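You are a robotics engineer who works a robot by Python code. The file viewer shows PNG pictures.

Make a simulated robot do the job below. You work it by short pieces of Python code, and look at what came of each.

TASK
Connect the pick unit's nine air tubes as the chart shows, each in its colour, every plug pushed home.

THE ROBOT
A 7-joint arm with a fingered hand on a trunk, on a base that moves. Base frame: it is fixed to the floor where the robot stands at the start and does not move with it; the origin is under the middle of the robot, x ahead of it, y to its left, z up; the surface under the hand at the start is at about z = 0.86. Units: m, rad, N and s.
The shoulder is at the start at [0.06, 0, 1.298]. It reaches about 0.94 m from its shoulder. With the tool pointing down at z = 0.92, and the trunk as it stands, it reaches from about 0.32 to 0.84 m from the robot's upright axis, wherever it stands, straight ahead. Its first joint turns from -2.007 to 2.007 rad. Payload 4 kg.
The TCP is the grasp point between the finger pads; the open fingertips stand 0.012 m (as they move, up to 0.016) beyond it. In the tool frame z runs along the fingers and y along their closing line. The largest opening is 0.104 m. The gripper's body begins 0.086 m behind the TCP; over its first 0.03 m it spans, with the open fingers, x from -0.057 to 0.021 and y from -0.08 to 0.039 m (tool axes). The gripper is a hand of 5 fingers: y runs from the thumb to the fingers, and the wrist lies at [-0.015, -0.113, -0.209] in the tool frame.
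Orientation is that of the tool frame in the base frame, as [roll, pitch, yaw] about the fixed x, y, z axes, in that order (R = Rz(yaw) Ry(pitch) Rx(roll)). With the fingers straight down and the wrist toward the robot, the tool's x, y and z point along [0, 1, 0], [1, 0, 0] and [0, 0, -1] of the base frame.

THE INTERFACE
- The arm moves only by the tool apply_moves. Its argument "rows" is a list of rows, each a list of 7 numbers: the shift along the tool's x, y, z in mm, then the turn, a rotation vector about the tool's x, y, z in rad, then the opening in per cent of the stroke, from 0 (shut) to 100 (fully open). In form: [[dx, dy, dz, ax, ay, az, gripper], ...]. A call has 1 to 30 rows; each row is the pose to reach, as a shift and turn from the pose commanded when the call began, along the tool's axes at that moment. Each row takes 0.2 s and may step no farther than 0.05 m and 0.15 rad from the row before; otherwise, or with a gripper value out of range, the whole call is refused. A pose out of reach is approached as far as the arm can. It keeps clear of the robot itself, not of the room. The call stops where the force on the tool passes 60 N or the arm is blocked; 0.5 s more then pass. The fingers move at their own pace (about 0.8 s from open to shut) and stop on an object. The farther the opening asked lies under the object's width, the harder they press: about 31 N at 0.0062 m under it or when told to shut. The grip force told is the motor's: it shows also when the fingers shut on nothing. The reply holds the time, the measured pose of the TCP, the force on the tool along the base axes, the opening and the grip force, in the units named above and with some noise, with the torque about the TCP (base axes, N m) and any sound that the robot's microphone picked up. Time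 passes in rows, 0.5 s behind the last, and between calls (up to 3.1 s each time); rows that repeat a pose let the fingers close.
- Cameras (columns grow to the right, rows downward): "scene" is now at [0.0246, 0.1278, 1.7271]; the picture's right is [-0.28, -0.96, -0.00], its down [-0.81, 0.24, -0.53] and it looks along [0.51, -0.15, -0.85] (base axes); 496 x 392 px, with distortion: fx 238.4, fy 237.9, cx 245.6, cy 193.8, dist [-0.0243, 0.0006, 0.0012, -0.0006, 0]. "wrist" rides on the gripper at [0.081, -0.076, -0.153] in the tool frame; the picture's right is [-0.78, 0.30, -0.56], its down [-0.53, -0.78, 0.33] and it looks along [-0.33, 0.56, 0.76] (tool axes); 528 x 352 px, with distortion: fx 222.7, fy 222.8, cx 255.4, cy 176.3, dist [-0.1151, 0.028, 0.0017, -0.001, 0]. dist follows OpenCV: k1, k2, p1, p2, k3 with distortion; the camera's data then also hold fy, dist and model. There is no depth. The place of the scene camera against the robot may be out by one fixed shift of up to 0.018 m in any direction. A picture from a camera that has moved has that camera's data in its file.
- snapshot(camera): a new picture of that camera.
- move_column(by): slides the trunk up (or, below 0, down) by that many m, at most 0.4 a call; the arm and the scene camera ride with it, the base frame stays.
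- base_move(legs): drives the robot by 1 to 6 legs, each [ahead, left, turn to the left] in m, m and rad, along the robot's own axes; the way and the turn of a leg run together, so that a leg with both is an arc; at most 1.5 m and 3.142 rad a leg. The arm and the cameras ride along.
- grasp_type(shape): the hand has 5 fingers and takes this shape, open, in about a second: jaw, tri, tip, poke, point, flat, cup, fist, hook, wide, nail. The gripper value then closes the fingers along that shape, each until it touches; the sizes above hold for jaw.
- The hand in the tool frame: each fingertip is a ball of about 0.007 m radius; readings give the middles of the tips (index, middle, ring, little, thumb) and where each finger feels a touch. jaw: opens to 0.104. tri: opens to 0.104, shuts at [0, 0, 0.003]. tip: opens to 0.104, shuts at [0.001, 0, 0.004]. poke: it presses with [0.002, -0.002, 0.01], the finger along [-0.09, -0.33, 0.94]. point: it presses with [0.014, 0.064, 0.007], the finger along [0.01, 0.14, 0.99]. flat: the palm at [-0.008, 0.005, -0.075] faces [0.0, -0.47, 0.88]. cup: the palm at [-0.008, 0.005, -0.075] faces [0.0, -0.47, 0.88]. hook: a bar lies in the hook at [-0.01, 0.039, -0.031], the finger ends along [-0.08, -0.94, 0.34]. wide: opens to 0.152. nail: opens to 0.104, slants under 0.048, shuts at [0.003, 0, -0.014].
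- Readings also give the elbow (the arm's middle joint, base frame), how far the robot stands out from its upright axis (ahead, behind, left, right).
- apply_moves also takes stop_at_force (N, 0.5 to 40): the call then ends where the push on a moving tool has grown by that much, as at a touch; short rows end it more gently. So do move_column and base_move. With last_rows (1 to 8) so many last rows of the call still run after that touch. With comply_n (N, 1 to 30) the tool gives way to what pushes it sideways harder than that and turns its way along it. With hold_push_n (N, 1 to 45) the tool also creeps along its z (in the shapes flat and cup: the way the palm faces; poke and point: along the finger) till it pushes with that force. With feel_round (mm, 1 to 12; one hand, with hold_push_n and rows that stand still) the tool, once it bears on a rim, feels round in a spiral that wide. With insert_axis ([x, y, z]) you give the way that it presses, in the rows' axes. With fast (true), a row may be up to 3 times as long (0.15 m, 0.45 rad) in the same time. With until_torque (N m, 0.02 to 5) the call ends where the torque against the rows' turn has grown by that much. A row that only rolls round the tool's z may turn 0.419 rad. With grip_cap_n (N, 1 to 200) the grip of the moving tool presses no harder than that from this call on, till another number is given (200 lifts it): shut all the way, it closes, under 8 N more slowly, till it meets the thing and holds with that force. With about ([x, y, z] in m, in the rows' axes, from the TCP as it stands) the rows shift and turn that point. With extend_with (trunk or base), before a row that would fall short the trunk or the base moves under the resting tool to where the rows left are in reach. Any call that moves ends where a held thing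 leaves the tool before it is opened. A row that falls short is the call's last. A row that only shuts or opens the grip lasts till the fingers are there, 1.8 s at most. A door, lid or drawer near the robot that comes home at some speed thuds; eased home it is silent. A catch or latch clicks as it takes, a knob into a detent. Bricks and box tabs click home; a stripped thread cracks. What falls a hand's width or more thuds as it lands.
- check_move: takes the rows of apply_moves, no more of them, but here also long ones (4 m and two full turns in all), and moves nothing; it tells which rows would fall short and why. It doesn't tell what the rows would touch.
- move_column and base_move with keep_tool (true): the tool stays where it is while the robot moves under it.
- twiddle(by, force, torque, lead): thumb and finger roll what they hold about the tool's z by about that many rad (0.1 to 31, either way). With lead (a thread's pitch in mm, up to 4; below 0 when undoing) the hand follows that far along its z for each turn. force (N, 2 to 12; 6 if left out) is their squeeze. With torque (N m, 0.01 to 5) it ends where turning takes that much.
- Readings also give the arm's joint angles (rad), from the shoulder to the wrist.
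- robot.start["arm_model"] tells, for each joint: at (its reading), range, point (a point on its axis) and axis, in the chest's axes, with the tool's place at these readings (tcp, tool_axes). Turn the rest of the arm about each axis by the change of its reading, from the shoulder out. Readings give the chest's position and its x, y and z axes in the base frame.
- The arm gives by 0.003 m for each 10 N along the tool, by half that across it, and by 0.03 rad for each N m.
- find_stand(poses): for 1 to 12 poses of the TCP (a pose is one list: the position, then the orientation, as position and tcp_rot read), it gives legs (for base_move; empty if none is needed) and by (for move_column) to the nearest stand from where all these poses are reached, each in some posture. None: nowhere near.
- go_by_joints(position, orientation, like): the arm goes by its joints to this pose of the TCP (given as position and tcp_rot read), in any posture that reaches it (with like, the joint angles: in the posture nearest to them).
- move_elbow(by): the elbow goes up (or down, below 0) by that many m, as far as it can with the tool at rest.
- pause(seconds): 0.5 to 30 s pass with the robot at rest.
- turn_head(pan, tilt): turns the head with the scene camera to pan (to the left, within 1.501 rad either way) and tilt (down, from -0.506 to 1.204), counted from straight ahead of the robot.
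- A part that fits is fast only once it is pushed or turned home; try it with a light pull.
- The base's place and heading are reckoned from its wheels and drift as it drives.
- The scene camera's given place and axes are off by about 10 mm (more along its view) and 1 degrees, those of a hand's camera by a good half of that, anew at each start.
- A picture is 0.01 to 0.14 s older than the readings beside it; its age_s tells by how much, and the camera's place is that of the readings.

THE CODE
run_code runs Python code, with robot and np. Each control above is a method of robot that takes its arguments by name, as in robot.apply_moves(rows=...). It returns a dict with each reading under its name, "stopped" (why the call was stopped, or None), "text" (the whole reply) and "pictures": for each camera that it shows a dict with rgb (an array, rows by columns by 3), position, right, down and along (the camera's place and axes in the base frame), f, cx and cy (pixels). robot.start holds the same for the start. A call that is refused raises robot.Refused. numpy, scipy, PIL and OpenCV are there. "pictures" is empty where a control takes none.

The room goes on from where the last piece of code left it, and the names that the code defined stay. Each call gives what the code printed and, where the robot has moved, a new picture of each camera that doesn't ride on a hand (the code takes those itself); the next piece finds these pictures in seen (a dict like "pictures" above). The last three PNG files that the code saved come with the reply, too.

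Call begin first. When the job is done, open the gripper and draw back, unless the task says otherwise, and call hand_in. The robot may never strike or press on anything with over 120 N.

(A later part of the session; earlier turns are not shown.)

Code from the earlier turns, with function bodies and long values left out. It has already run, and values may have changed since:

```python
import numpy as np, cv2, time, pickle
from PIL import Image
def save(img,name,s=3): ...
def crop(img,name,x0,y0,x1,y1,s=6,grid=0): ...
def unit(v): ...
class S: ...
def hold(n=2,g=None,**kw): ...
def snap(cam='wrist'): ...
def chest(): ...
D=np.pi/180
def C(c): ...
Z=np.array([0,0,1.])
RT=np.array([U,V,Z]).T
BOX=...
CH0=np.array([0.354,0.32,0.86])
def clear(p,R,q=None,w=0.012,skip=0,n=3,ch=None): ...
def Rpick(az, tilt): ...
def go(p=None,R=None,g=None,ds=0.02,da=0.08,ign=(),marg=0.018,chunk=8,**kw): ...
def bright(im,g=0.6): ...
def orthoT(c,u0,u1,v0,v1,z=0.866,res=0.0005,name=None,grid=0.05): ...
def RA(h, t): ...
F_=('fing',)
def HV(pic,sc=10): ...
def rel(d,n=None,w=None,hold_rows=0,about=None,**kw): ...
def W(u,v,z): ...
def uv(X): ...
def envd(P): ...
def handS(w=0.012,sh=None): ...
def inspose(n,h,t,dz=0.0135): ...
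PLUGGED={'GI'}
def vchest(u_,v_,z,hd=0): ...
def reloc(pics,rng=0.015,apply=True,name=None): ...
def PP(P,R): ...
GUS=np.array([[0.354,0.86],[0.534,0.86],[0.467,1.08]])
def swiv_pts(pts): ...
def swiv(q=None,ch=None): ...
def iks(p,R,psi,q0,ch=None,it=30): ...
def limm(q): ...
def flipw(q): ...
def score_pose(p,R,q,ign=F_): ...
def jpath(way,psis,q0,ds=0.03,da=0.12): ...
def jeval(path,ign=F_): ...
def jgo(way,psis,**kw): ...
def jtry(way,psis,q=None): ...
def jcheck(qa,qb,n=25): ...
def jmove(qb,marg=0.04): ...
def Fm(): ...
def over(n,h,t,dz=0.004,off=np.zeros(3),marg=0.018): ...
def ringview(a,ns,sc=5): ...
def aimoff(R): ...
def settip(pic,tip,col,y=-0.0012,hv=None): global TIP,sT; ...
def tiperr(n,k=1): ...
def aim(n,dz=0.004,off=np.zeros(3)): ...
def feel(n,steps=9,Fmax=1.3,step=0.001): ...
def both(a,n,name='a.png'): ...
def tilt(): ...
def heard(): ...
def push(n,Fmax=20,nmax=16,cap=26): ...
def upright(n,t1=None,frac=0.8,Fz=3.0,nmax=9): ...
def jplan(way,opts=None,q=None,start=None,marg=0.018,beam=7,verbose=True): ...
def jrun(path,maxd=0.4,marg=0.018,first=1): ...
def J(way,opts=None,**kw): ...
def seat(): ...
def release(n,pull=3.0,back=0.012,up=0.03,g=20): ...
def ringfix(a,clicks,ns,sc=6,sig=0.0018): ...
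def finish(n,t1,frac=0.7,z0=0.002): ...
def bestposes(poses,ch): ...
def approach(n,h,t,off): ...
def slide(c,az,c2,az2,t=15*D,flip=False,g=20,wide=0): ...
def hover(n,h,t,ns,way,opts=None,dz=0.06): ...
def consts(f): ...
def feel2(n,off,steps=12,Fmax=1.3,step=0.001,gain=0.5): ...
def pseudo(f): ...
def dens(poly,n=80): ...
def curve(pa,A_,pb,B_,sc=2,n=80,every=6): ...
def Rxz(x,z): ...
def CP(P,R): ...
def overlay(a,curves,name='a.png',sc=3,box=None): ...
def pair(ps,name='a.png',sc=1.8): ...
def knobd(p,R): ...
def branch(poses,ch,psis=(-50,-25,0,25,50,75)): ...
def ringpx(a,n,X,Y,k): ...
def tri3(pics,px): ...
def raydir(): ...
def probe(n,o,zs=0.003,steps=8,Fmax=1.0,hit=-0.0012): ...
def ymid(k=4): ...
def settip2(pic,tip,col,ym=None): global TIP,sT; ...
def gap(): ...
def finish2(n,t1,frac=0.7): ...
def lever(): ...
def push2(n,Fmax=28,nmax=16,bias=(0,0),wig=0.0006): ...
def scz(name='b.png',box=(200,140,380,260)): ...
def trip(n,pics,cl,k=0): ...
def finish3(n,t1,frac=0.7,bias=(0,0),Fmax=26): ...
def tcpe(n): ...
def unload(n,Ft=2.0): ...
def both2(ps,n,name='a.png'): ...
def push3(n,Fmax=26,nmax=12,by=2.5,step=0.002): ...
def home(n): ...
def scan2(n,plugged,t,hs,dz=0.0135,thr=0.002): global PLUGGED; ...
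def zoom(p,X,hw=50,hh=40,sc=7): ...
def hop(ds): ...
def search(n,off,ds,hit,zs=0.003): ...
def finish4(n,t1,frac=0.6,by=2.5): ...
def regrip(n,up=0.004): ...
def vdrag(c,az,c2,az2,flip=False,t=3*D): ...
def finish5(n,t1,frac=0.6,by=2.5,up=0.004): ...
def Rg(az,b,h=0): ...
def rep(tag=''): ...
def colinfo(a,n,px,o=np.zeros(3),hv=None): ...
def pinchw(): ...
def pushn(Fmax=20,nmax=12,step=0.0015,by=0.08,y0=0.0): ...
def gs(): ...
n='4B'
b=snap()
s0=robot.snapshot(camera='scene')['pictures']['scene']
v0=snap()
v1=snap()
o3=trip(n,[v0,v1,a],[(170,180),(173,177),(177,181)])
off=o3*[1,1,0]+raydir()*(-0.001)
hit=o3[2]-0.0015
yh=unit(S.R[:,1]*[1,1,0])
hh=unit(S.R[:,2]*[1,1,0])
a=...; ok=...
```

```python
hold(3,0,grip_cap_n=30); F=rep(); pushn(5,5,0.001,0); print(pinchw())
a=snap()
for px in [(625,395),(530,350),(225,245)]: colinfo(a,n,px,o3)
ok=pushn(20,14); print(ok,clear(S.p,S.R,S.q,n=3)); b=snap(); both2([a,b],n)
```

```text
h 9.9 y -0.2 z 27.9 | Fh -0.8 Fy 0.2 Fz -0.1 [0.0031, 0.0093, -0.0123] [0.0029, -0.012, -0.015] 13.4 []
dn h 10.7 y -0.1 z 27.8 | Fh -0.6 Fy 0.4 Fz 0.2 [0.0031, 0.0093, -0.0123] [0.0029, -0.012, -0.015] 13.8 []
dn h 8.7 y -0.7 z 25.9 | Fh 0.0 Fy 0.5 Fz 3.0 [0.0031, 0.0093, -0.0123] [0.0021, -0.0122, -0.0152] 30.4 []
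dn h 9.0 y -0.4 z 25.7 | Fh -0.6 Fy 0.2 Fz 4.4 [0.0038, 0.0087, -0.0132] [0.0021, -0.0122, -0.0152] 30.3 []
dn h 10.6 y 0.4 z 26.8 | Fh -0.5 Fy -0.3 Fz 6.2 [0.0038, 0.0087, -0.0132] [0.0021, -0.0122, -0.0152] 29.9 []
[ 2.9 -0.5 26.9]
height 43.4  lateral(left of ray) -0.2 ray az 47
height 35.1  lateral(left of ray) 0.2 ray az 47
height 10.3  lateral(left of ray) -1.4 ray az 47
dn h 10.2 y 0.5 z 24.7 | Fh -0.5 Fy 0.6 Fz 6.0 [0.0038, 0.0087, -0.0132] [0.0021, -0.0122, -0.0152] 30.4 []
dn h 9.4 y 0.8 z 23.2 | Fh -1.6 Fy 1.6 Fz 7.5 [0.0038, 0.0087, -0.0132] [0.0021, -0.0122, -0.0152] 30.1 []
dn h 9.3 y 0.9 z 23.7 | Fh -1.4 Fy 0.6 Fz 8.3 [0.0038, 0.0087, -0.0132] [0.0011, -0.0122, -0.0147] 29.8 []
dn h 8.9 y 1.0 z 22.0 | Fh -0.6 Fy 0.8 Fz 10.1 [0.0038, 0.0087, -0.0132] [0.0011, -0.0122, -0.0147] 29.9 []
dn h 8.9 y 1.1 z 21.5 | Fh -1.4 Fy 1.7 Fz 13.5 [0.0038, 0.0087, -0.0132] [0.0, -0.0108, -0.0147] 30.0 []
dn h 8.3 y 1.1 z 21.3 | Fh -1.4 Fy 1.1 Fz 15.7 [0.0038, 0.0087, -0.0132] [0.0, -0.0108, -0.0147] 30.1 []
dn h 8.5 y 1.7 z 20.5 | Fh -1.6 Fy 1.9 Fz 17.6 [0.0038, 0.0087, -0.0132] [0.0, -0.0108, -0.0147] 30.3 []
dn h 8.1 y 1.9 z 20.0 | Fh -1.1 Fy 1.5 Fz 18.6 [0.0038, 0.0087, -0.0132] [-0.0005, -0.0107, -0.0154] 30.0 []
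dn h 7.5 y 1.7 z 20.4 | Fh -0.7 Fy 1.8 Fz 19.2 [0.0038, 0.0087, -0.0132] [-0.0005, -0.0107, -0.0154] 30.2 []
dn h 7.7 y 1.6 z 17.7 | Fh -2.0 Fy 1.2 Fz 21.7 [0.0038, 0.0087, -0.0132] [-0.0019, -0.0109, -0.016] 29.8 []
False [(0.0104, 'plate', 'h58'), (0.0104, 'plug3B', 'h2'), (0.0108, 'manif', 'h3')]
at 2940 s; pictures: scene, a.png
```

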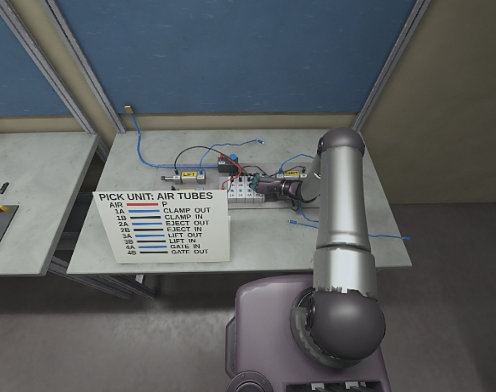

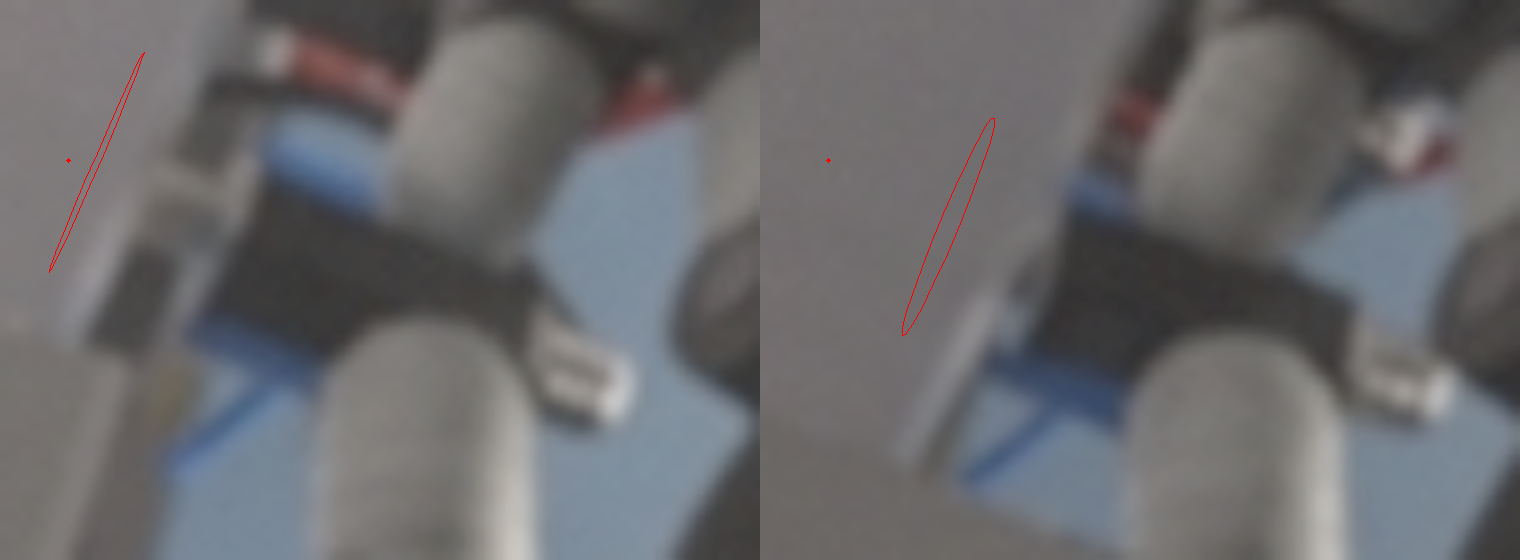

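```python
for px in [(690,395),(592,365),(295,285)]: colinfo(b,n,px,o3)
print(pinchw())
rel(Z*0.003-yh*0.001-hh*0.0005,n=2,hold_rows=3); F=rep()
rel(Z*0.002-yh*0.0012,n=2,hold_rows=3); F=rep(); print(pinchw())
a=snap(); both(a,n)
```

```text
height 40.5  lateral(left of ray) 3.4 ray az 47
height 32.2  lateral(left of ray) 2.6 ray az 47
height 8.2  lateral(left of ray) -0.4 ray az 46
[-0.5  1.7 20.3]
 h 7.5 y 1.2 z 17.7 | Fh -0.9 Fy 3.5 Fz 18.0 [0.0038, 0.0087, -0.0132] [-0.0014, -0.0109, -0.0157] 30.4 []
 h 6.7 y 1.1 z 18.3 | Fh -0.5 Fy 4.0 Fz 12.9 [0.0038, 0.0087, -0.0132] [-0.0009, -0.0114, -0.0158] 29.8 []
[-1.4  1.5 20.6]
at 2942 s; pictures: scene, a.png
```

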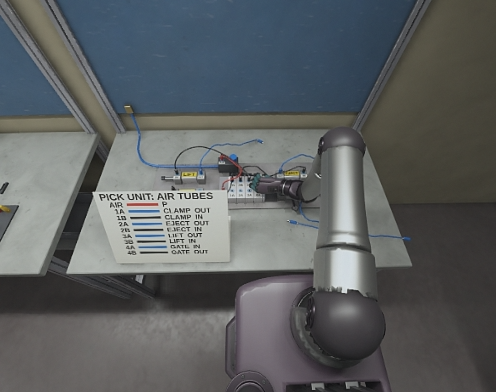

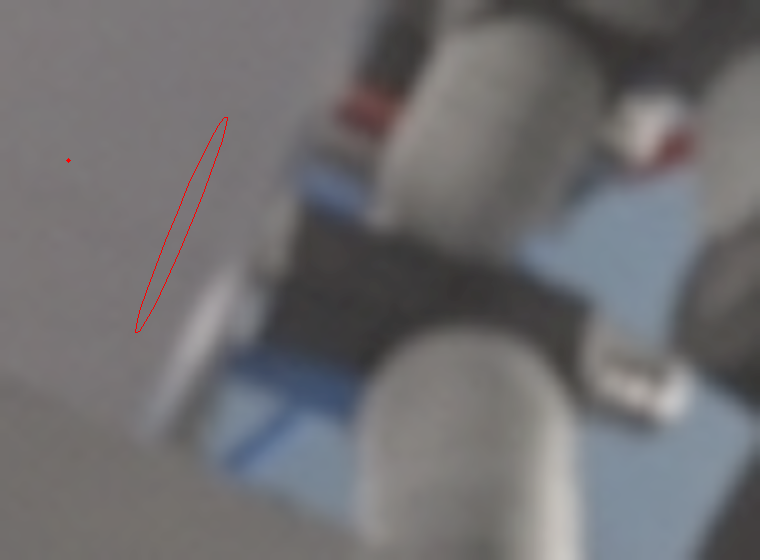

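```python
for k in range(4):
    rel(Z*np.clip((F[2]-2.5)*0.0004,-0.0005,0.0025)+yh*np.clip((F@yh-3)*0.0004,-0.0008,0.0006)+hh*np.clip(F@hh*0.0003,-0.0005,0.0005),n=1,hold_rows=3); F=rep(); print('   ',pinchw())
    if pinchw()[1]<-0.5: break
a=snap(); both(a,n)
```

```text
h 6.6 y 1.0 z 18.5 | Fh -0.6 Fy 3.0 Fz 8.4 [0.0038, 0.0087, -0.0132] [-0.0009, -0.0114, -0.0158] 29.9 []
    [-1.9  1.2 20.3]
 h 6.3 y 0.3 z 20.0 | Fh 0.4 Fy 2.6 Fz 1.3 [0.0038, 0.0087, -0.0132] [-0.0003, -0.0115, -0.0149] 29.7 []
    [-2.   0.8 21.5]
 h 6.3 y 0.4 z 19.9 | Fh 1.0 Fy 2.9 Fz 0.9 [0.0038, 0.0087, -0.0132] [-0.0003, -0.0115, -0.0149] 30.0 []
    [-2.8  0.6 21.1]
 h 6.3 y 0.4 z 19.8 | Fh 0.8 Fy 3.2 Fz 3.6 [0.0038, 0.0087, -0.0132] [-0.0012, -0.0107, -0.0147] 29.9 []
    [-2.2  0.7 21.6]
at 2946 s; pictures: scene, a.png
```

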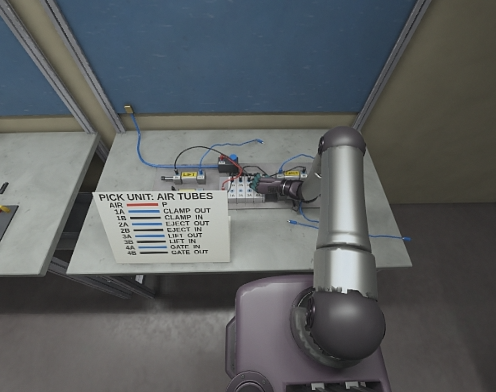

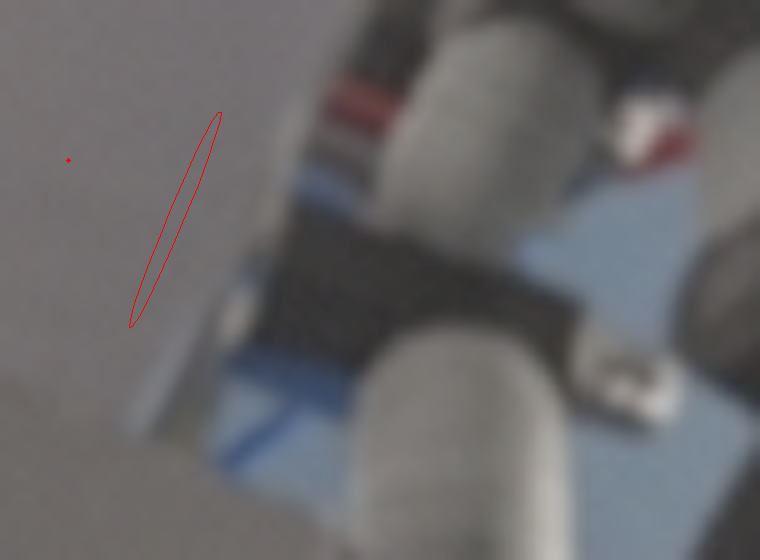

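```python
rel(yh*0.001+hh*0.0008+Z*0.0006,n=1,hold_rows=2); F=rep()
hold(5,12); hold(2); F=rep('loose'); b=snap()
e=tcpe(n); tgt=np.array([9.3,-0.3,24.0]); cur=np.array([(RT@e)@hh,(RT@e)@yh,e[2]]); d=(tgt-cur)/1000
rel(hh*d[0]+yh*d[1]+Z*d[2],n=3,hold_rows=3); F=rep('raised'); b2=snap()
both2([b,b2],n)
```

```text
h 6.4 y 0.5 z 19.8 | Fh -0.6 Fy 1.8 Fz 2.6 [0.0038, 0.0087, -0.0132] [-0.0012, -0.0107, -0.0147] 30.2 []
loose h 7.0 y 0.5 z 18.1 | Fh -0.1 Fy 0.0 Fz 0.2 [0.0032, 0.0138, -0.0139] [0.0019, -0.013, -0.0152] 0.1 []
raised h 8.6 y -0.3 z 23.3 | Fh -0.1 Fy 0.3 Fz 0.1 [0.0032, 0.0138, -0.0139] [0.0019, -0.013, -0.0152] 0.1 []
at 2951 s; pictures: scene, a.png
```

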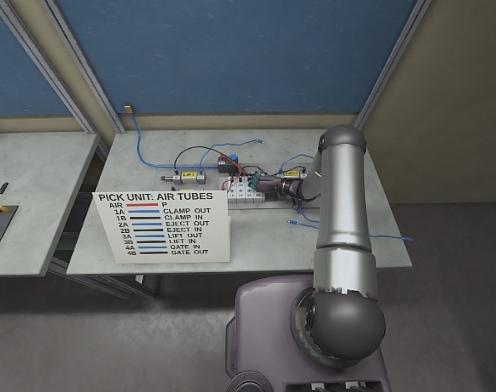

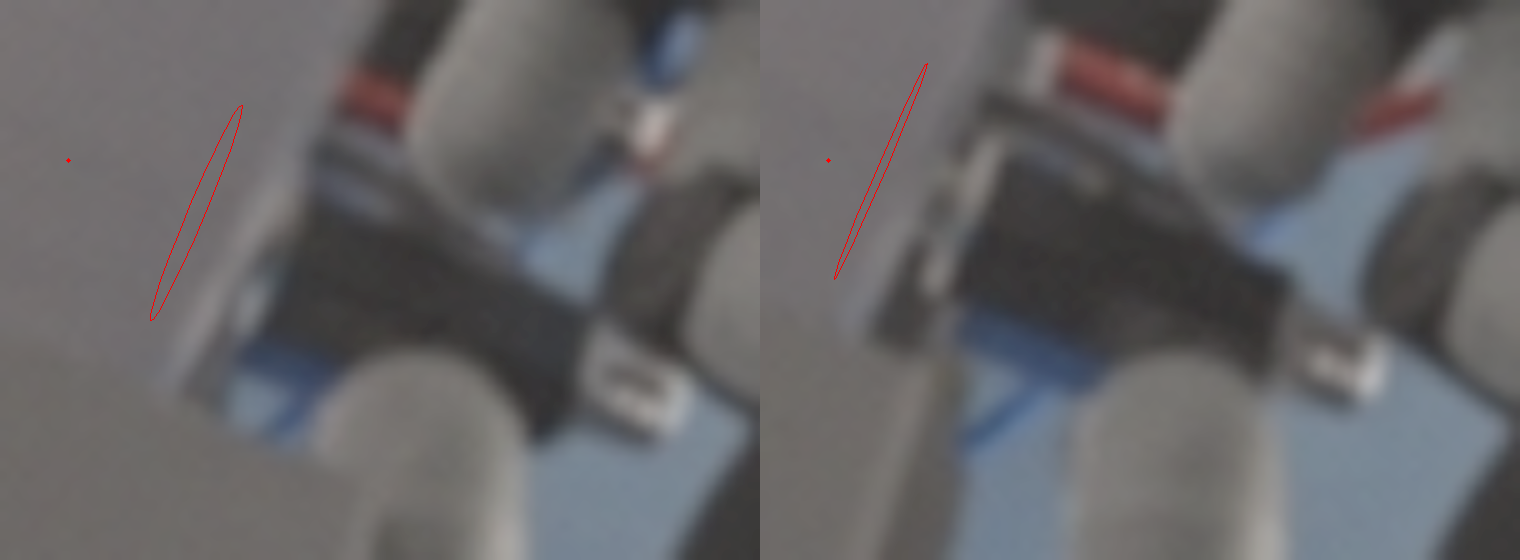

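```python
for px in [(620,375),(520,335),(220,228)]: colinfo(b2,n,px,o3)
hold(6,0,grip_cap_n=10); F=rep('10'); hold(3,0,grip_cap_n=30); hold(3); F=rep('30'); print(pinchw())
a=snap()
ok=pushn(19,14,by=0.17); print(ok,pinchw(),clear(S.p,S.R,S.q,n=3)); b=snap(); both2([a,b],n)
```

```text
height 41.1  lateral(left of ray) 1.0 ray az 47
height 32.5  lateral(left of ray) 0.9 ray az 47
height 7.6  lateral(left of ray) -0.5 ray az 47
10 h 8.2 y -0.7 z 23.5 | Fh -0.3 Fy 0.1 Fz 0.6 [0.0032, 0.01, -0.0134] [0.0023, -0.0122, -0.0149] 4.5 []
30 h 10.0 y -2.1 z 24.0 | Fh 0.5 Fy -0.5 Fz 1.2 [0.0027, 0.0098, -0.0128] [0.0023, -0.0122, -0.0149] 17.1 []
[ 0.7 -2.  24.5]
dn h 8.0 y -1.5 z 24.4 | Fh -0.9 Fy -1.4 Fz 3.4 [0.0027, 0.0098, -0.0128] [0.0023, -0.0122, -0.0149] 29.9 []
dn h 8.2 y -1.6 z 24.2 | Fh -1.5 Fy -1.3 Fz 7.6 [0.0027, 0.0098, -0.0128] [0.0018, -0.011, -0.0156] 29.8 []
dn h 10.1 y -3.1 z 23.5 | Fh -0.2 Fy -0.7 Fz 9.5 [0.0027, 0.0098, -0.0128] [0.0018, -0.011, -0.0156] 29.9 []
dn h 10.0 y -3.1 z 23.1 | Fh -0.0 Fy -0.1 Fz 10.6 [0.0027, 0.0098, -0.0128] [0.0018, -0.011, -0.0156] 30.2 []
dn h 9.0 y -3.0 z 22.1 | Fh -1.4 Fy 1.6 Fz 13.4 [0.0027, 0.0098, -0.0128] [0.0018, -0.011, -0.0156] 30.0 []
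dn h 9.0 y -3.1 z 21.9 | Fh -1.4 Fy 2.5 Fz 16.0 [0.0027, 0.0098, -0.0128] [0.0018, -0.011, -0.0156] 30.1 []
dn h 9.3 y -1.4 z 21.0 | Fh -0.6 Fy 2.0 Fz 16.4 [0.0027, 0.0098, -0.0128] [0.0018, -0.011, -0.0156] 30.2 []
dn h 9.5 y -3.0 z 17.9 | Fh -0.4 Fy 2.1 Fz 14.2 [0.0027, 0.0098, -0.0128] [0.0018, -0.011, -0.0156] 30.0 ['heard: snap']
True [ 0.2 -1.9 17.5] [(0.0091, 'plate', 'h58'), (0.0099, 'plug3B', 'h2'), (0.0099, 'plugGO', 'h54')]
at 2962 s; pictures: scene, a.png
```

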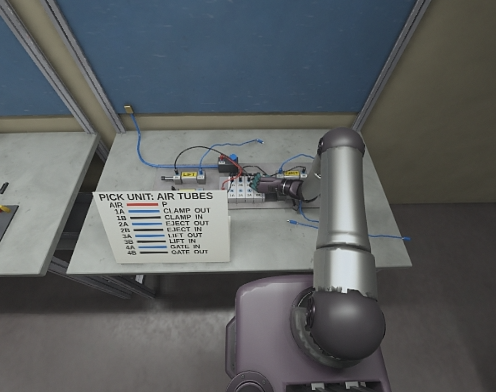

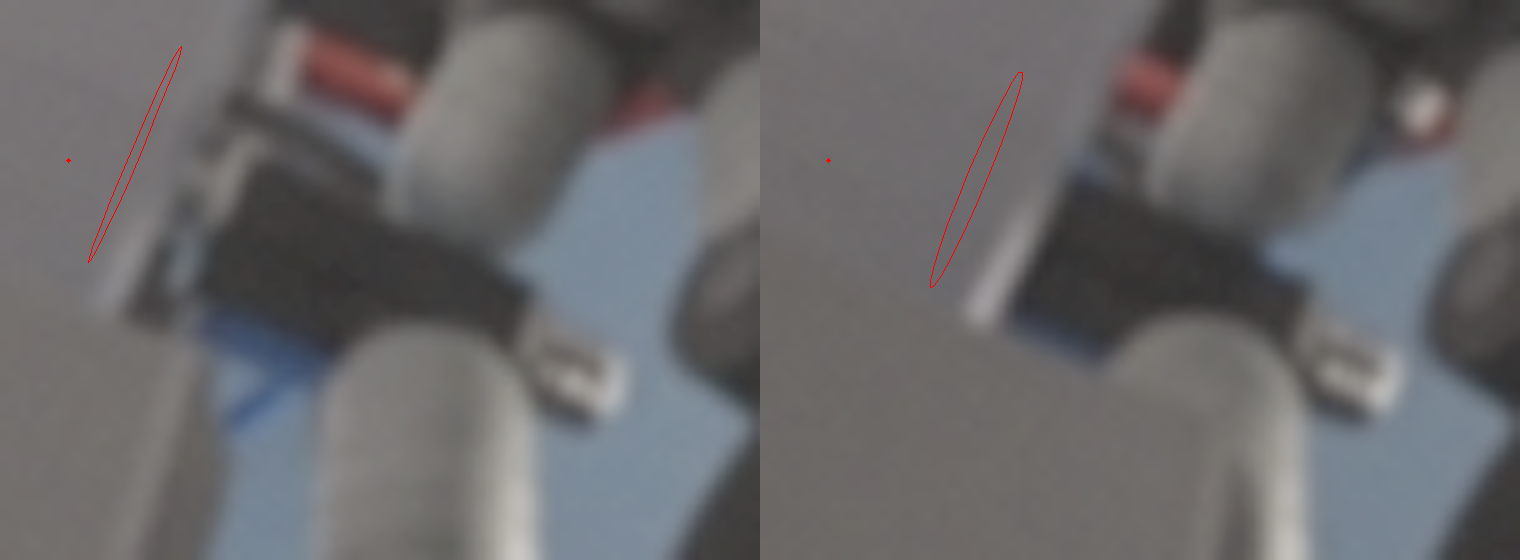

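```python
colinfo(b,n,(640,385),o3); home(n)
print(release(n,back=0.012,up=0.035,g=16))
go(S.p-hh*0.015+Z*0.06,S.R,ign=F_,marg=0.008); hold(2); b=snap()
J([PP(W(0.64,-0.06,1.12),RA(15*D,48*D))],[(0,10,20)]); hold(3)
a=snap(); pair([b,a]); scz(box=(140,120,420,270))
```

```text
height 35.9  lateral(left of ray) -1.5 ray az 47
pull [-0.35 -0.5  -4.75] steps 5 tip [-0.7 -4.8 -7.6]
released uv [ 0.6818 -0.0122  0.9697] F [-0.2, 0.7, -0.3] w 0.0165 gf 0.2 touch None stop None
True
plan psi [-2.  0.] clr (0.1299, 'self', '', 0) lim 0.82 q1 [ 0.24  0.81  0.    1.8  -1.67 -0.96 -0.44]
at 2976 s; pictures: scene, a.png, b.png
```

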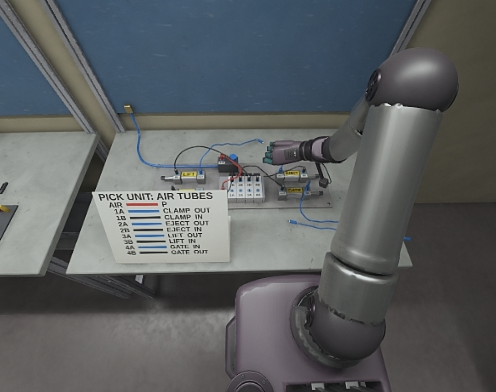

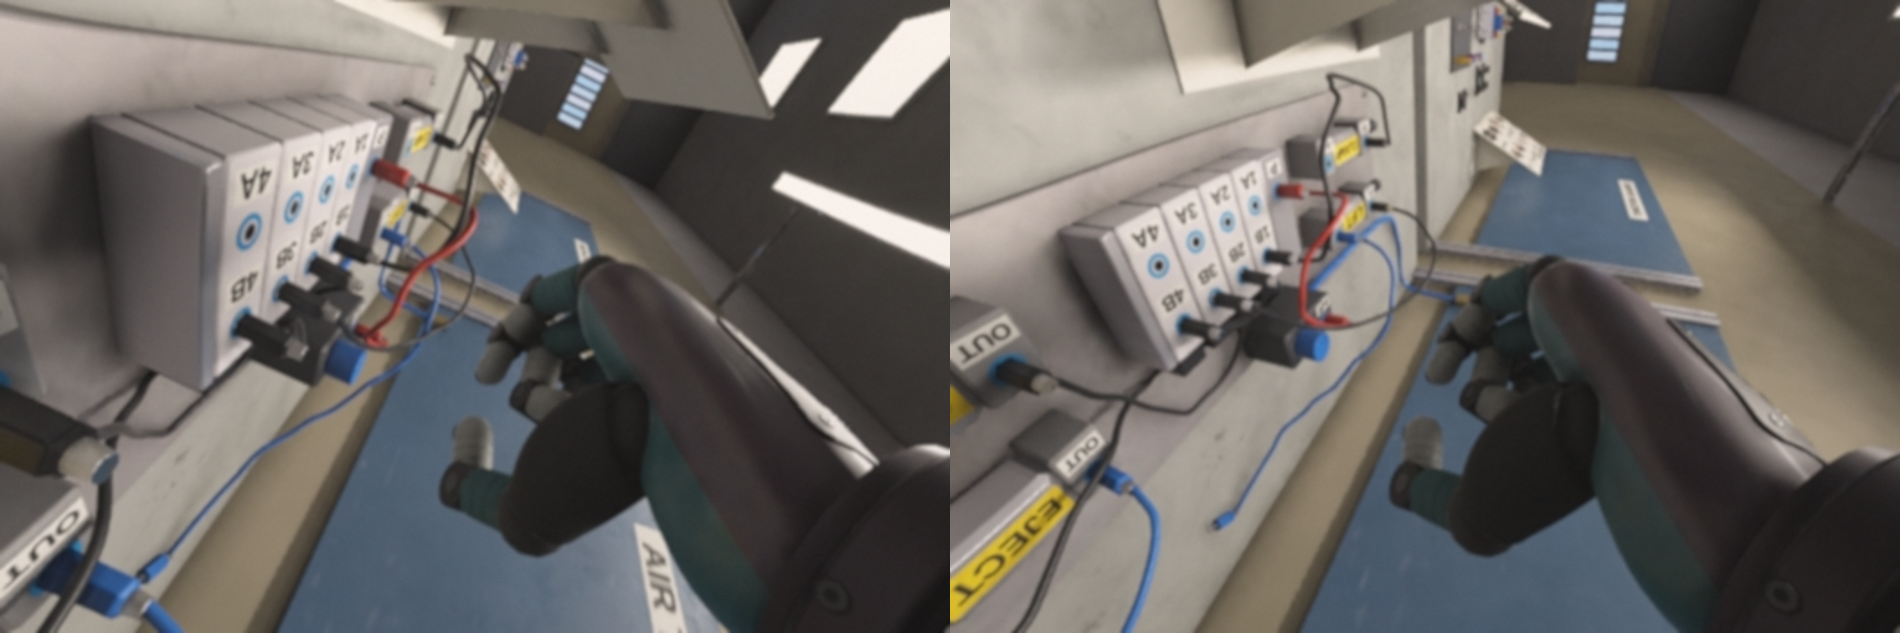

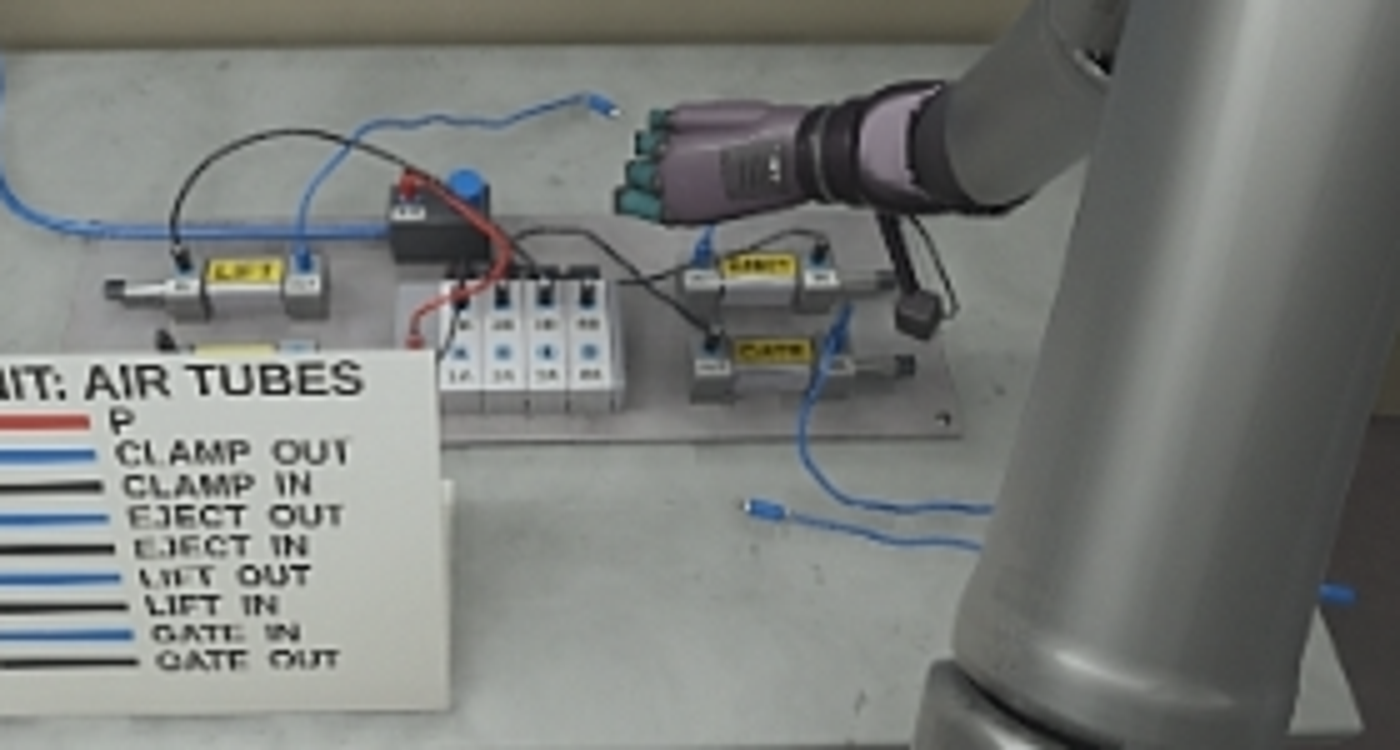

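```python
TIP=np.array([0.030,-0.001,-0.003]); hs=range(10,61,5)
for t in (69,64,58):
    print(t,'CO, 1A free',scan2('CO',PLUGGED,t,hs)); print(t,'CO, 1A in  ',scan2('CO',PLUGGED|{'1A'},t,hs))
print('1A, CO in',scan2('1A',PLUGGED|{'CO'},69,hs))
pseudo(curve); pseudo(envd)
J([PP(W(0.68,0.10,1.19),RA(25*D,40*D))],[(0,10,20)]); hold(3); p1=snap()
J([PP(W(0.78,0.10,1.12),RA(50*D,50*D))],[(0,10,20)]); hold(3); p2=snap()
save(p1['rgb'],'a.png',2); save(p2['rgb'],'b.png',2)
```

```text
69 CO, 1A free 20:17chart 25:16manif 30:15plugP 35:14plugP 40:12plugP 45:5manif
69 CO, 1A in   20:17chart 25:16manif 30:15plugP 35:14plugP 40:12plugP 45:5manif
64 CO, 1A free 20:15chart 25:17plugP 30:15plugP 35:15plugP 40:13plugP 45:7manif
64 CO, 1A in   20:15chart 25:17plugP 30:15plugP 35:15plugP 40:13plugP 45:7manif
58 CO, 1A free 20:15chart 25:18plugP 30:16plugP 35:16plugP 40:16plugP 45:14plugP 50:4manif
58 CO, 1A in   20:15chart 25:18plugP 30:16plugP 35:16plugP 40:16plugP 45:14plugP 50:4manif
1A, CO in 15:4plugP 20:6plugP 25:9plugP 30:11plugP 35:13plugP 40:14plug2B 45:10plate
curve (pa, A_, pb, B_, sc=2, n=80, every=6) 
 L5: 
 L6: C pa call1 C pb call1 =>cb, ca ray ca dens A_, n call2 0.5 sc 1 - * - sc / call2 =>ra ray cb dens B_, n call2 0.5 sc 1 - * - sc / call2 =>rb 
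 L7: cb 'position' [] ca 'position' [] - =>d np .cross|self ra None None build_slice2 None build_tuple2 [] rb None [] call2 =>cr np .abs|self cr, d @ call1 np .linalg .norm|self cr 2 ('axis',) call2 / =>M 
 L8: np .full|self n, n build_tuple2 1000000000.0 call2 =>Dm, M (0, 0) [] Dm (0, 0) => build_map0 =>bk 
 L9: range n call1 get_iter for_iter =>i 
 L10: range n call1 get_iter for_iter =>j 
 L11: i j + 0 bool(==) pop_jump_if_ jump_backwar 
 L12: i pop_jump_if_ j pop_jump_if_ Dm i 1 - j 1 - build_tuple2 [] jump_forward 1000000000.0 i 1 - j 1 - build_tuple2 build_tuple2 i pop_jump_if_ Dm i 1 - j build_tuple2 [] 0.0002 + jump_forward 1000000000.0 i 1 - j build_tuple2 build_tuple2 j pop_jump_if_ Dm i j 1 - build_tuple2 [] 0.0002 + jump_forward 1000000000.0 i j 1 - build_tuple2 build_tuple2 build_list3 =>c 
 L13: min c call1 unpack_seque =>v =>b v M i j build_tuple2 [] + Dm i j build_tuple2 => b bk i j build_tuple2 => jump_backwar 
 L10: end_for jump_backwar 
 L9: end_for 
 L14: n 1 - n 1 - build_tuple2 build_list1 =>path 
 L15: path -1 [] (0, 0) bool(!=) pop_jump_if_ path .append|self bk path -1 [] [] call1 path -1 [] (0, 0) bool(!=) pop_jump_if_ jump_backwar 
 L16: path None None -1 build_slice3 [] =>path build_list0 =>out 
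 L17: path None None every build_slice3 [] path -1 [] build_list1 + get_iter for_iter unpack_seque =>i =>j 
 L18: np .zeros|self (3, 3) call1 =>Am np .zeros|self 3 call1 =>b 
 L19: ra i [] ca 'position' [] build_tuple2 rb j [] cb 'position' [] build_tuple2 build_tuple2 get_iter for_iter unpack_seque =>r =>o 
 L20: np .eye|self 3 call1 np .outer|self r r call2 - =>m Am m += =>Am b m o @ += =>b jump_backwar 
 L19: end_for 
 L21: out .append|self np .r_ uv np .linalg .solve|self Am b call2 call1 M i j build_tuple2 [] build_tuple2 [] call1 jump_backwar 
 L17: end_for 
 L22: np .array|self out call1 return_value
envd (P) 
 L15: 
 L16: uv P call1 =>P BOX .items|self call0 get_iter k b build_map0 get_iter for_iter unpack_seque =>k, b k boxd P build_list1 b list_extend call6 call0 map_add jump_backwar end_for =>o =>k =>b 
 L17: P CH0 - =>Q boxd np .c_ Q CHd @ Q None None build_slice2 1 build_tuple2 [] Q CHn @ build_tuple3 [] build_list0 (0, -0.214, -0.004) list_extend build_list0 (0.308, 0.214, 0.004) list_extend call3 o 'chart' => 
 L18: unit GUS 2 [] GUS 1 [] - call1 =>e np .array|self e 1 [] e 0 [] unary_negati build_list2 call1 =>nrm, P None None build_slice2 0 2 build_list2 build_tuple2 [] GUS 1 [] - nrm @ =>d1, Q CHn @ unary_negati =>d2 np .abs|self P None None build_slice2 1 build_tuple2 [] 0.32 - call1 0.131 - =>d3 
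 L19: np .maximum|self np .maximum|self d1, d2 call2 P None None build_slice2 2 build_tuple2 [] 1.08 - call2 =>d12 np .where|self d12 0 > d3 0 > & np .hypot|self d12, d3 call2 np .maximum|self d12, d3 call2 call3 o 'gusset' => 
 L20: PLUGGED get_iter for_iter =>n 
 L21: uv PORT n [] call1 =>c np .c_ np .hypot|self P None None build_slice2 0 build_tuple2 [] c 0 [] - P None None build_slice2 1 build_tuple2 [] c 1 [] - call2 np .maximum|self P None None build_slice2 2 build_tuple2 [] c 2 [] - 0.028 - 0 call2 build_tuple2 [] =>d 
 L22: np .linalg .norm|self d 1 ('axis',) call2 0.007 - o 'plug' n + => jump_backwar 
 L20: end_for 
 L23: o return_value 
 LNone: 
 L16: =>b =>k reraise
plan psi [-1.  0.] clr (0.1299, 'chart', 'h9', 2) lim 0.88 q1 [-0.1   0.75  0.    1.53 -1.94 -0.92  0.16]
plan psi [ 1. 20.] clr (0.096, 'self', '', 3) lim 0.43 q1 [ 0.08  1.34  0.36  0.7  -2.43 -1.3   0.13]
at 2986 s; pictures: scene, a.png, b.png
```

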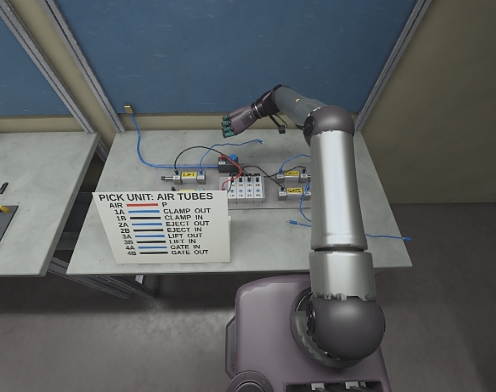

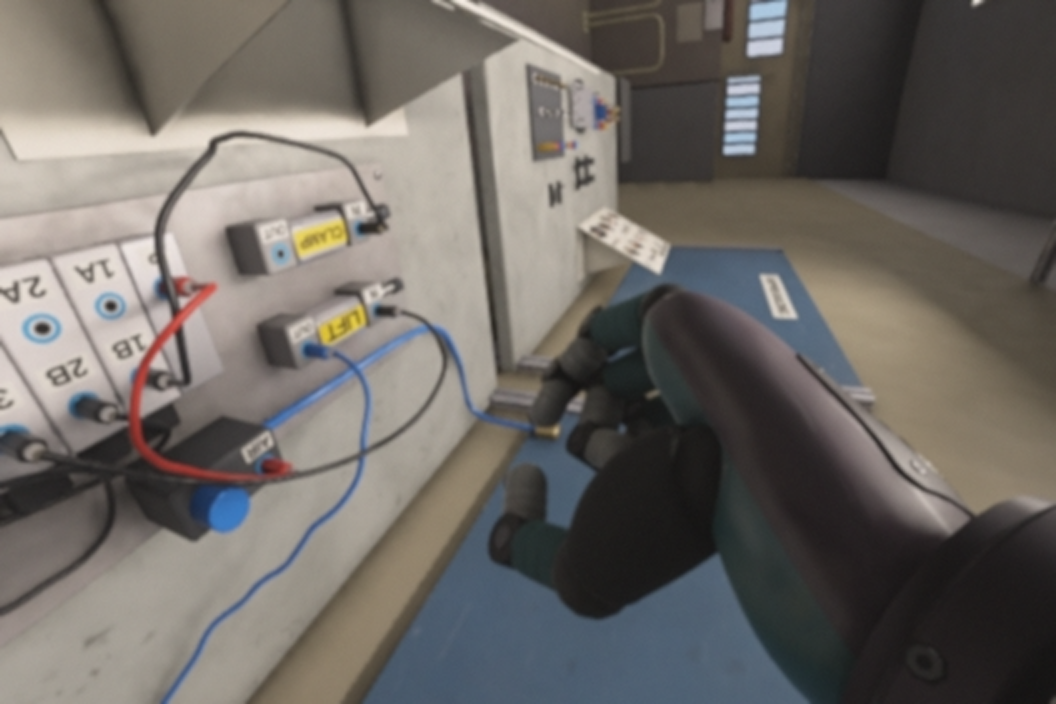

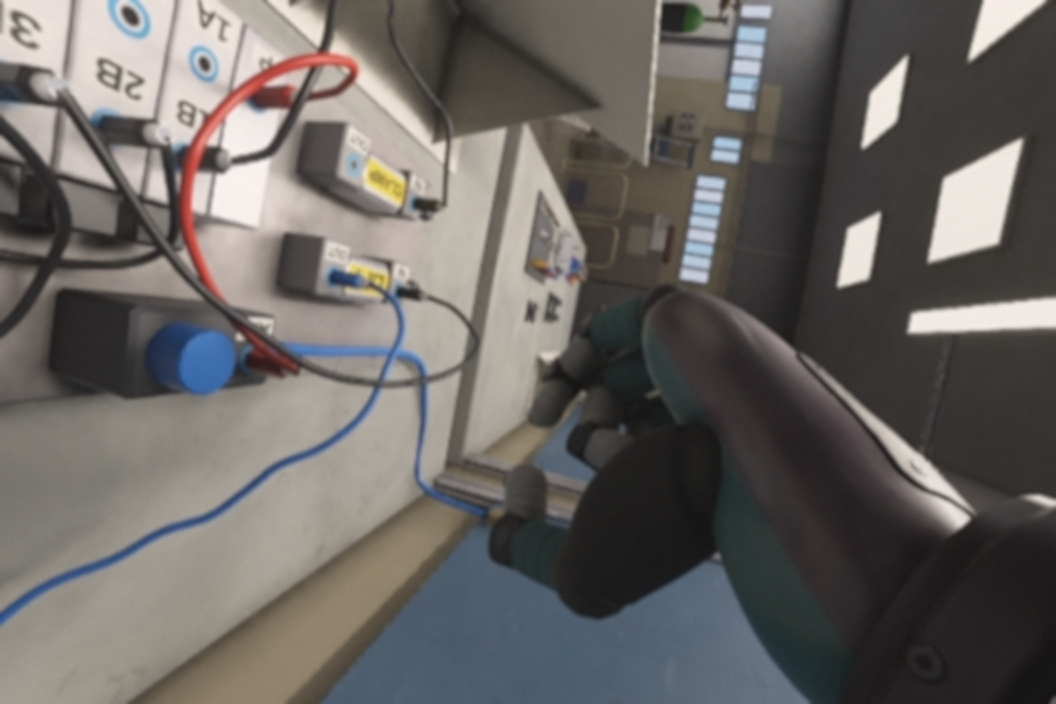

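```python
J([PP(W(0.68,0.02,1.13),RA(30*D,50*D)),PP(W(0.60,0.03,1.08),RA(35*D,58*D))],[(0,10,20),(0,10,20)]); hold(3); p3=snap()
save(p3['rgb'],'a.png',2); print(BOX,CH0,GUS)
```

```text
plan psi [15.  0. 20.] clr (0.0782, 'chart', 'h27', 6) lim 0.64 q1 [ 0.44  1.02  0.4   1.8  -1.91 -0.86 -0.73]
{'table': ([0.323, -0.578, 0.8], [1.05, 0.72, 0.86]), 'plate': ([0.574, -0.326, 0.8], [0.83, 0.456, 0.872]), 'manif': ([0.603, -0.036, 0.8], [0.732, 0.156, 0.914]), 'gate': ([0.608, -0.23, 0.8], [0.652, -0.092, 0.914]), 'eject': ([0.696, -0.23, 0.8], [0.742, -0.092, 0.914]), 'clamp': ([0.608, 0.22, 0.8], [0.652, 0.358, 0.914]), 'lift': ([0.696, 0.22, 0.8], [0.742, 0.358, 0.914]), 'reg': ([0.757, 0.07, 0.8], [0.803, 0.163, 0.937]), 'knob': ([0.766, 0.079, 0.8], [0.8, 0.113, 0.957]), 'hose': ([0.77, 0.16, 0.8], [0.795, 0.6, 0.9]), 'wall': ([1.03, -0.7, 0.0], [1.5, 1.0, 2.5]), 'foot': ([0.35, 0.107, 0.8], [0.545, 0.532, 0.864]), 'rodG': ([0.619, -0.293, 0.8], [0.641, -0.23, 0.904]), 'rodE': ([0.707, -0.293, 0.8], [0.729, -0.23, 0.904]), 'rodC': ([0.619, 0.358, 0.8], [0.641, 0.421, 0.904]), 'rodL': ([0.707, 0.358, 0.8], [0.729, 0.421, 0.904])} [0.354 0.32  0.86 ] [[0.354 0.86 ]
 [0.534 0.86 ]
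 [0.467 1.08 ]]
at 2992 s; pictures: scene, a.png
```

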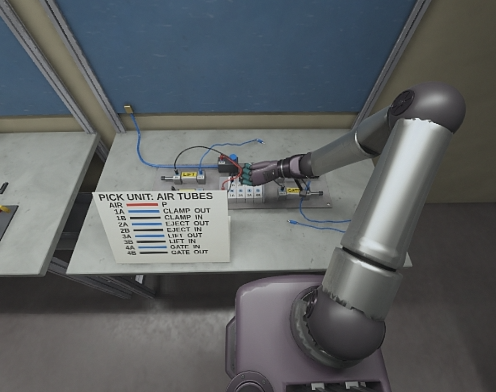

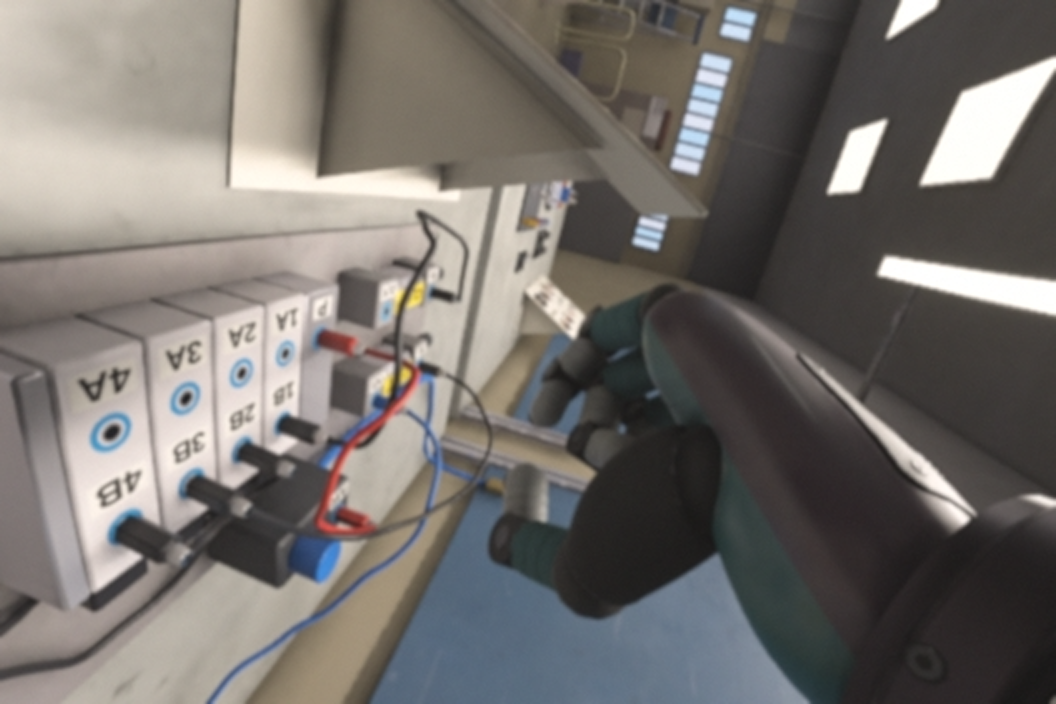

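```python
K1a=[(170,380),(185,380),(182,340),(172,290),(160,240),(168,205),(195,170),(215,142),(240,133),(290,143),(345,160),(362,195),(384,225)]
K1b=[(325,438),(365,443),(385,420),(397,380),(400,320),(412,275),(432,245),(420,213),(440,222),(465,245),(466,275),(460,298)]
K1c=curve(p1,K1a,p3,K1b,every=5); print(K1c.round(3))
Ra=[(192,287),(213,288),(185,315),(150,355),(135,400),(140,445),(170,468),(230,476),(290,470)]
Rb=[(358,348),(395,360),(416,372),(400,402),(360,435),(335,470),(322,520),(345,530),(370,527)]
Rc=curve(p1,Ra,p3,Rb,every=8); print(Rc.round(3))
def tubeclr(p,R,cv):
    H=handS(0.007,'nail'); P=uv(p+H[:,:3]@R.T); c=np.vstack([np.linspace(cv[i,:3],cv[i+1,:3],4) for i in range(len(cv)-1)])
    d=np.linalg.norm(P[:,None]-c[None],axis=2)-H[:,3:4]-0.003; i,j=np.unravel_index(d.argmin(),d.shape); return round(d[i,j],3),int(i),c[j].round(3)
for nn,h in (('1A',30),('1A',38),('CO',30)):
    for dz in (0.0135,0.04,0.07): print(nn,h,dz,tubeclr(*inspose(nn,h,70,dz),K1c),tubeclr(*inspose(nn,h,70,dz),Rc))
```

```text
[[0.683 0.099 0.949 0.001]
 [0.679 0.098 0.967 0.001]
 [0.666 0.095 0.983 0.001]
 [0.65  0.096 0.99  0.   ]
 [0.634 0.098 0.992 0.001]
 [0.621 0.101 0.991 0.001]
 [0.606 0.104 0.988 0.   ]
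 [0.594 0.11  0.985 0.001]
 [0.581 0.12  0.982 0.   ]
 [0.571 0.137 0.979 0.   ]
 [0.559 0.151 0.98  0.   ]
 [0.549 0.185 0.959 0.001]
 [0.548 0.213 0.953 0.002]
 [0.555 0.23  0.962 0.   ]
 [0.564 0.253 0.966 0.   ]
 [0.574 0.287 0.962 0.001]
 [0.598 0.292 0.966 0.001]
 [0.625 0.318 0.957 0.002]
 [0.635 0.333 0.952 0.001]]
[[0.634 0.136 0.946 0.001]
 [0.634 0.135 0.967 0.001]
 [0.629 0.12  0.993 0.   ]
 [0.636 0.101 0.997 0.001]
 [0.645 0.086 0.992 0.   ]
 [0.656 0.078 0.984 0.001]
 [0.669 0.069 0.979 0.   ]
 [0.686 0.063 0.976 0.001]
 [0.704 0.062 0.974 0.001]
 [0.715 0.065 0.983 0.001]
 [0.737 0.084 0.975 0.001]
 [0.759 0.108 0.968 0.   ]
 [0.774 0.131 0.972 0.001]
 [0.783 0.14  0.968 0.003]]
1A 30 0.0135 (np.float64(-0.009), 39, array([0.602, 0.106, 0.987])) (np.float64(0.012), 35, array([0.631, 0.113, 0.994]))
1A 30 0.04 (np.float64(-0.01), 29, array([0.616, 0.102, 0.99 ])) (np.float64(0.006), 30, array([0.636, 0.101, 0.997]))
1A 30 0.07 (np.float64(-0.004), 6, array([0.581, 0.12 , 0.982])) (np.float64(-0.002), 12, array([0.645, 0.086, 0.992]))
1A 38 0.0135 (np.float64(-0.007), 35, array([0.611, 0.103, 0.989])) (np.float64(0.011), 37, array([0.642, 0.091, 0.994]))
1A 38 0.04 (np.float64(-0.01), 29, array([0.616, 0.102, 0.99 ])) (np.float64(0.006), 30, array([0.636, 0.101, 0.997]))
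1A 38 0.07 (np.float64(-0.006), 6, array([0.586, 0.116, 0.983])) (np.float64(-0.004), 12, array([0.649, 0.083, 0.99 ]))
CO 30 0.0135 (np.float64(-0.034), 54, array([0.574, 0.131, 0.98 ])) (np.float64(0.016), 54, array([0.629, 0.12 , 0.993]))
CO 30 0.04 (np.float64(-0.011), 54, array([0.578, 0.125, 0.981])) (np.float64(0.019), 54, array([0.629, 0.12 , 0.993]))
CO 30 0.07 (np.float64(0.017), 8, array([0.564, 0.253, 0.966])) (np.float64(0.03), 18, array([0.632, 0.13 , 0.976]))
at 2992 s; pictures: none, as the robot has not moved
```

```python
for h in (25,30,35):
    print(h,[clear(*inspose('CO',h,70,dz),n=1)[0][:2] for dz in (0.0135,0.05,0.09,0.13)])
    branch([inspose('CO',h,70,0.0135)],chest(),psis=(-25,0,15,30,45,60))
for (u_,v_) in ((0.06,-0.10),(0.14,-0.12),(0.23,-0.10)):
    ch=vchest(u_,v_,1.325)
    for psi in (0,20,40,60):
        p,R=inspose('CO',30,70,0.0135); q,e=iks(p,R,psi*D,np.array([0.1,1.3,0,1.5,-1.3,-1.2,-1.1]),ch,it=80)
        print((u_,v_),psi,round(e,4),round(limm(q),2),[x[:3] for x in clear(p,R,q,n=8,ch=ch) if not x[2].startswith('h')][:2], clear(p,R,q,n=1,ch=ch))
J([PP(W(0.52,-0.08,1.10),Rg(150,20)),PP(W(0.47,-0.20,0.99),Rpick(100*D,8*D))]); hold(3)
a=snap(); save(a['rgb'],'a.png',2); orthoT(C(a),0.36,0.64,-0.32,0.04,res=0.0004,name='b.png',grid=0.02)
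```

```text
25 [(0.0066, 'clamp'), (0.022, 'chart'), (0.0074, 'chart'), (-0.0081, 'chart')]
  -25:0.69/0.27(-0.6,-1.3,-1.0) 0:0.87/0.52(-0.8,-1.1,-1.2) 15:1.01/0.66(-0.9,-1.0,-1.3) 30:1.15/0.79(-1.1,-0.9,-1.4) 45:1.07/0.92(-1.2,-0.7,-1.5) 60:0.95/0.95(-1.3,-0.5,-1.6)
30 [(0.0066, 'clamp'), (0.0284, 'plugP'), (0.0222, 'chart'), (0.0077, 'chart')]
  -25:0.67/0.39(-0.7,-1.3,-0.9) 0:0.87/0.66(-0.9,-1.1,-1.1) 15:1.02/0.82(-1.1,-1.0,-1.2) 30:1.14/0.97(-1.2,-0.8,-1.3) 45:1.06/1.06(-1.4,-0.7,-1.4) 60:0.95/0.95(-1.6,-0.5,-1.4)
35 [(0.0066, 'clamp'), (0.0278, 'plugP'), (0.0371, 'chart'), (0.0237, 'chart')]
  -25:0.65/0.51(-0.8,-1.4,-0.9) 0:0.87/0.80(-1.1,-1.1,-1.1) 15:1.02/0.97(-1.2,-1.0,-1.2) 30:1.13/1.06(-1.4,-0.8,-1.2) 45:1.05/1.05(-1.6,-0.7,-1.2) 60:0.94/0.94(-1.9,-0.5,-1.2)
(0.06, -0.1) 0 0.0 0.88 [(0.0163, 'chart', 'arm2')] [(0.0066, 'clamp', 'h3')]
(0.06, -0.1) 20 0.0001 1.07 [(0.0384, 'chart', 'arm2')] [(0.0066, 'clamp', 'h3')]
(0.06, -0.1) 40 0.0 1.08 [] [(0.0066, 'clamp', 'h3')]
(0.06, -0.1) 60 0.0 0.94 [] [(0.0066, 'clamp', 'h3')]
(0.14, -0.12) 0 0.0 0.77 [(0.0172, 'chart', 'arm2')] [(0.0066, 'clamp', 'h3')]
(0.14, -0.12) 20 0.0001 0.96 [(0.042, 'chart', 'arm2')] [(0.0066, 'clamp', 'h3')]
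(0.14, -0.12) 40 0.0001 1.06 [] [(0.0066, 'clamp', 'h3')]
(0.14, -0.12) 60 0.0 0.96 [] [(0.0066, 'clamp', 'h3')]
(0.23, -0.1) 0 0.0 0.58 [(0.0204, 'chart', 'arm2')] [(0.0066, 'clamp', 'h3')]
(0.23, -0.1) 20 0.0001 0.76 [] [(0.0066, 'clamp', 'h3')]
(0.23, -0.1) 40 0.0 0.82 [] [(0.0066, 'clamp', 'h3')]
(0.23, -0.1) 60 0.0 0.82 [] [(0.0066, 'clamp', 'h3')]
plan psi [20. 20. 20.] clr (0.0754, 'self', '', 15) lim 0.42 q1 [ 0.96  1.    0.38  2.17 -0.83 -0.39 -0.11]
at 2999 s; pictures: scene, a.png, b.png
```

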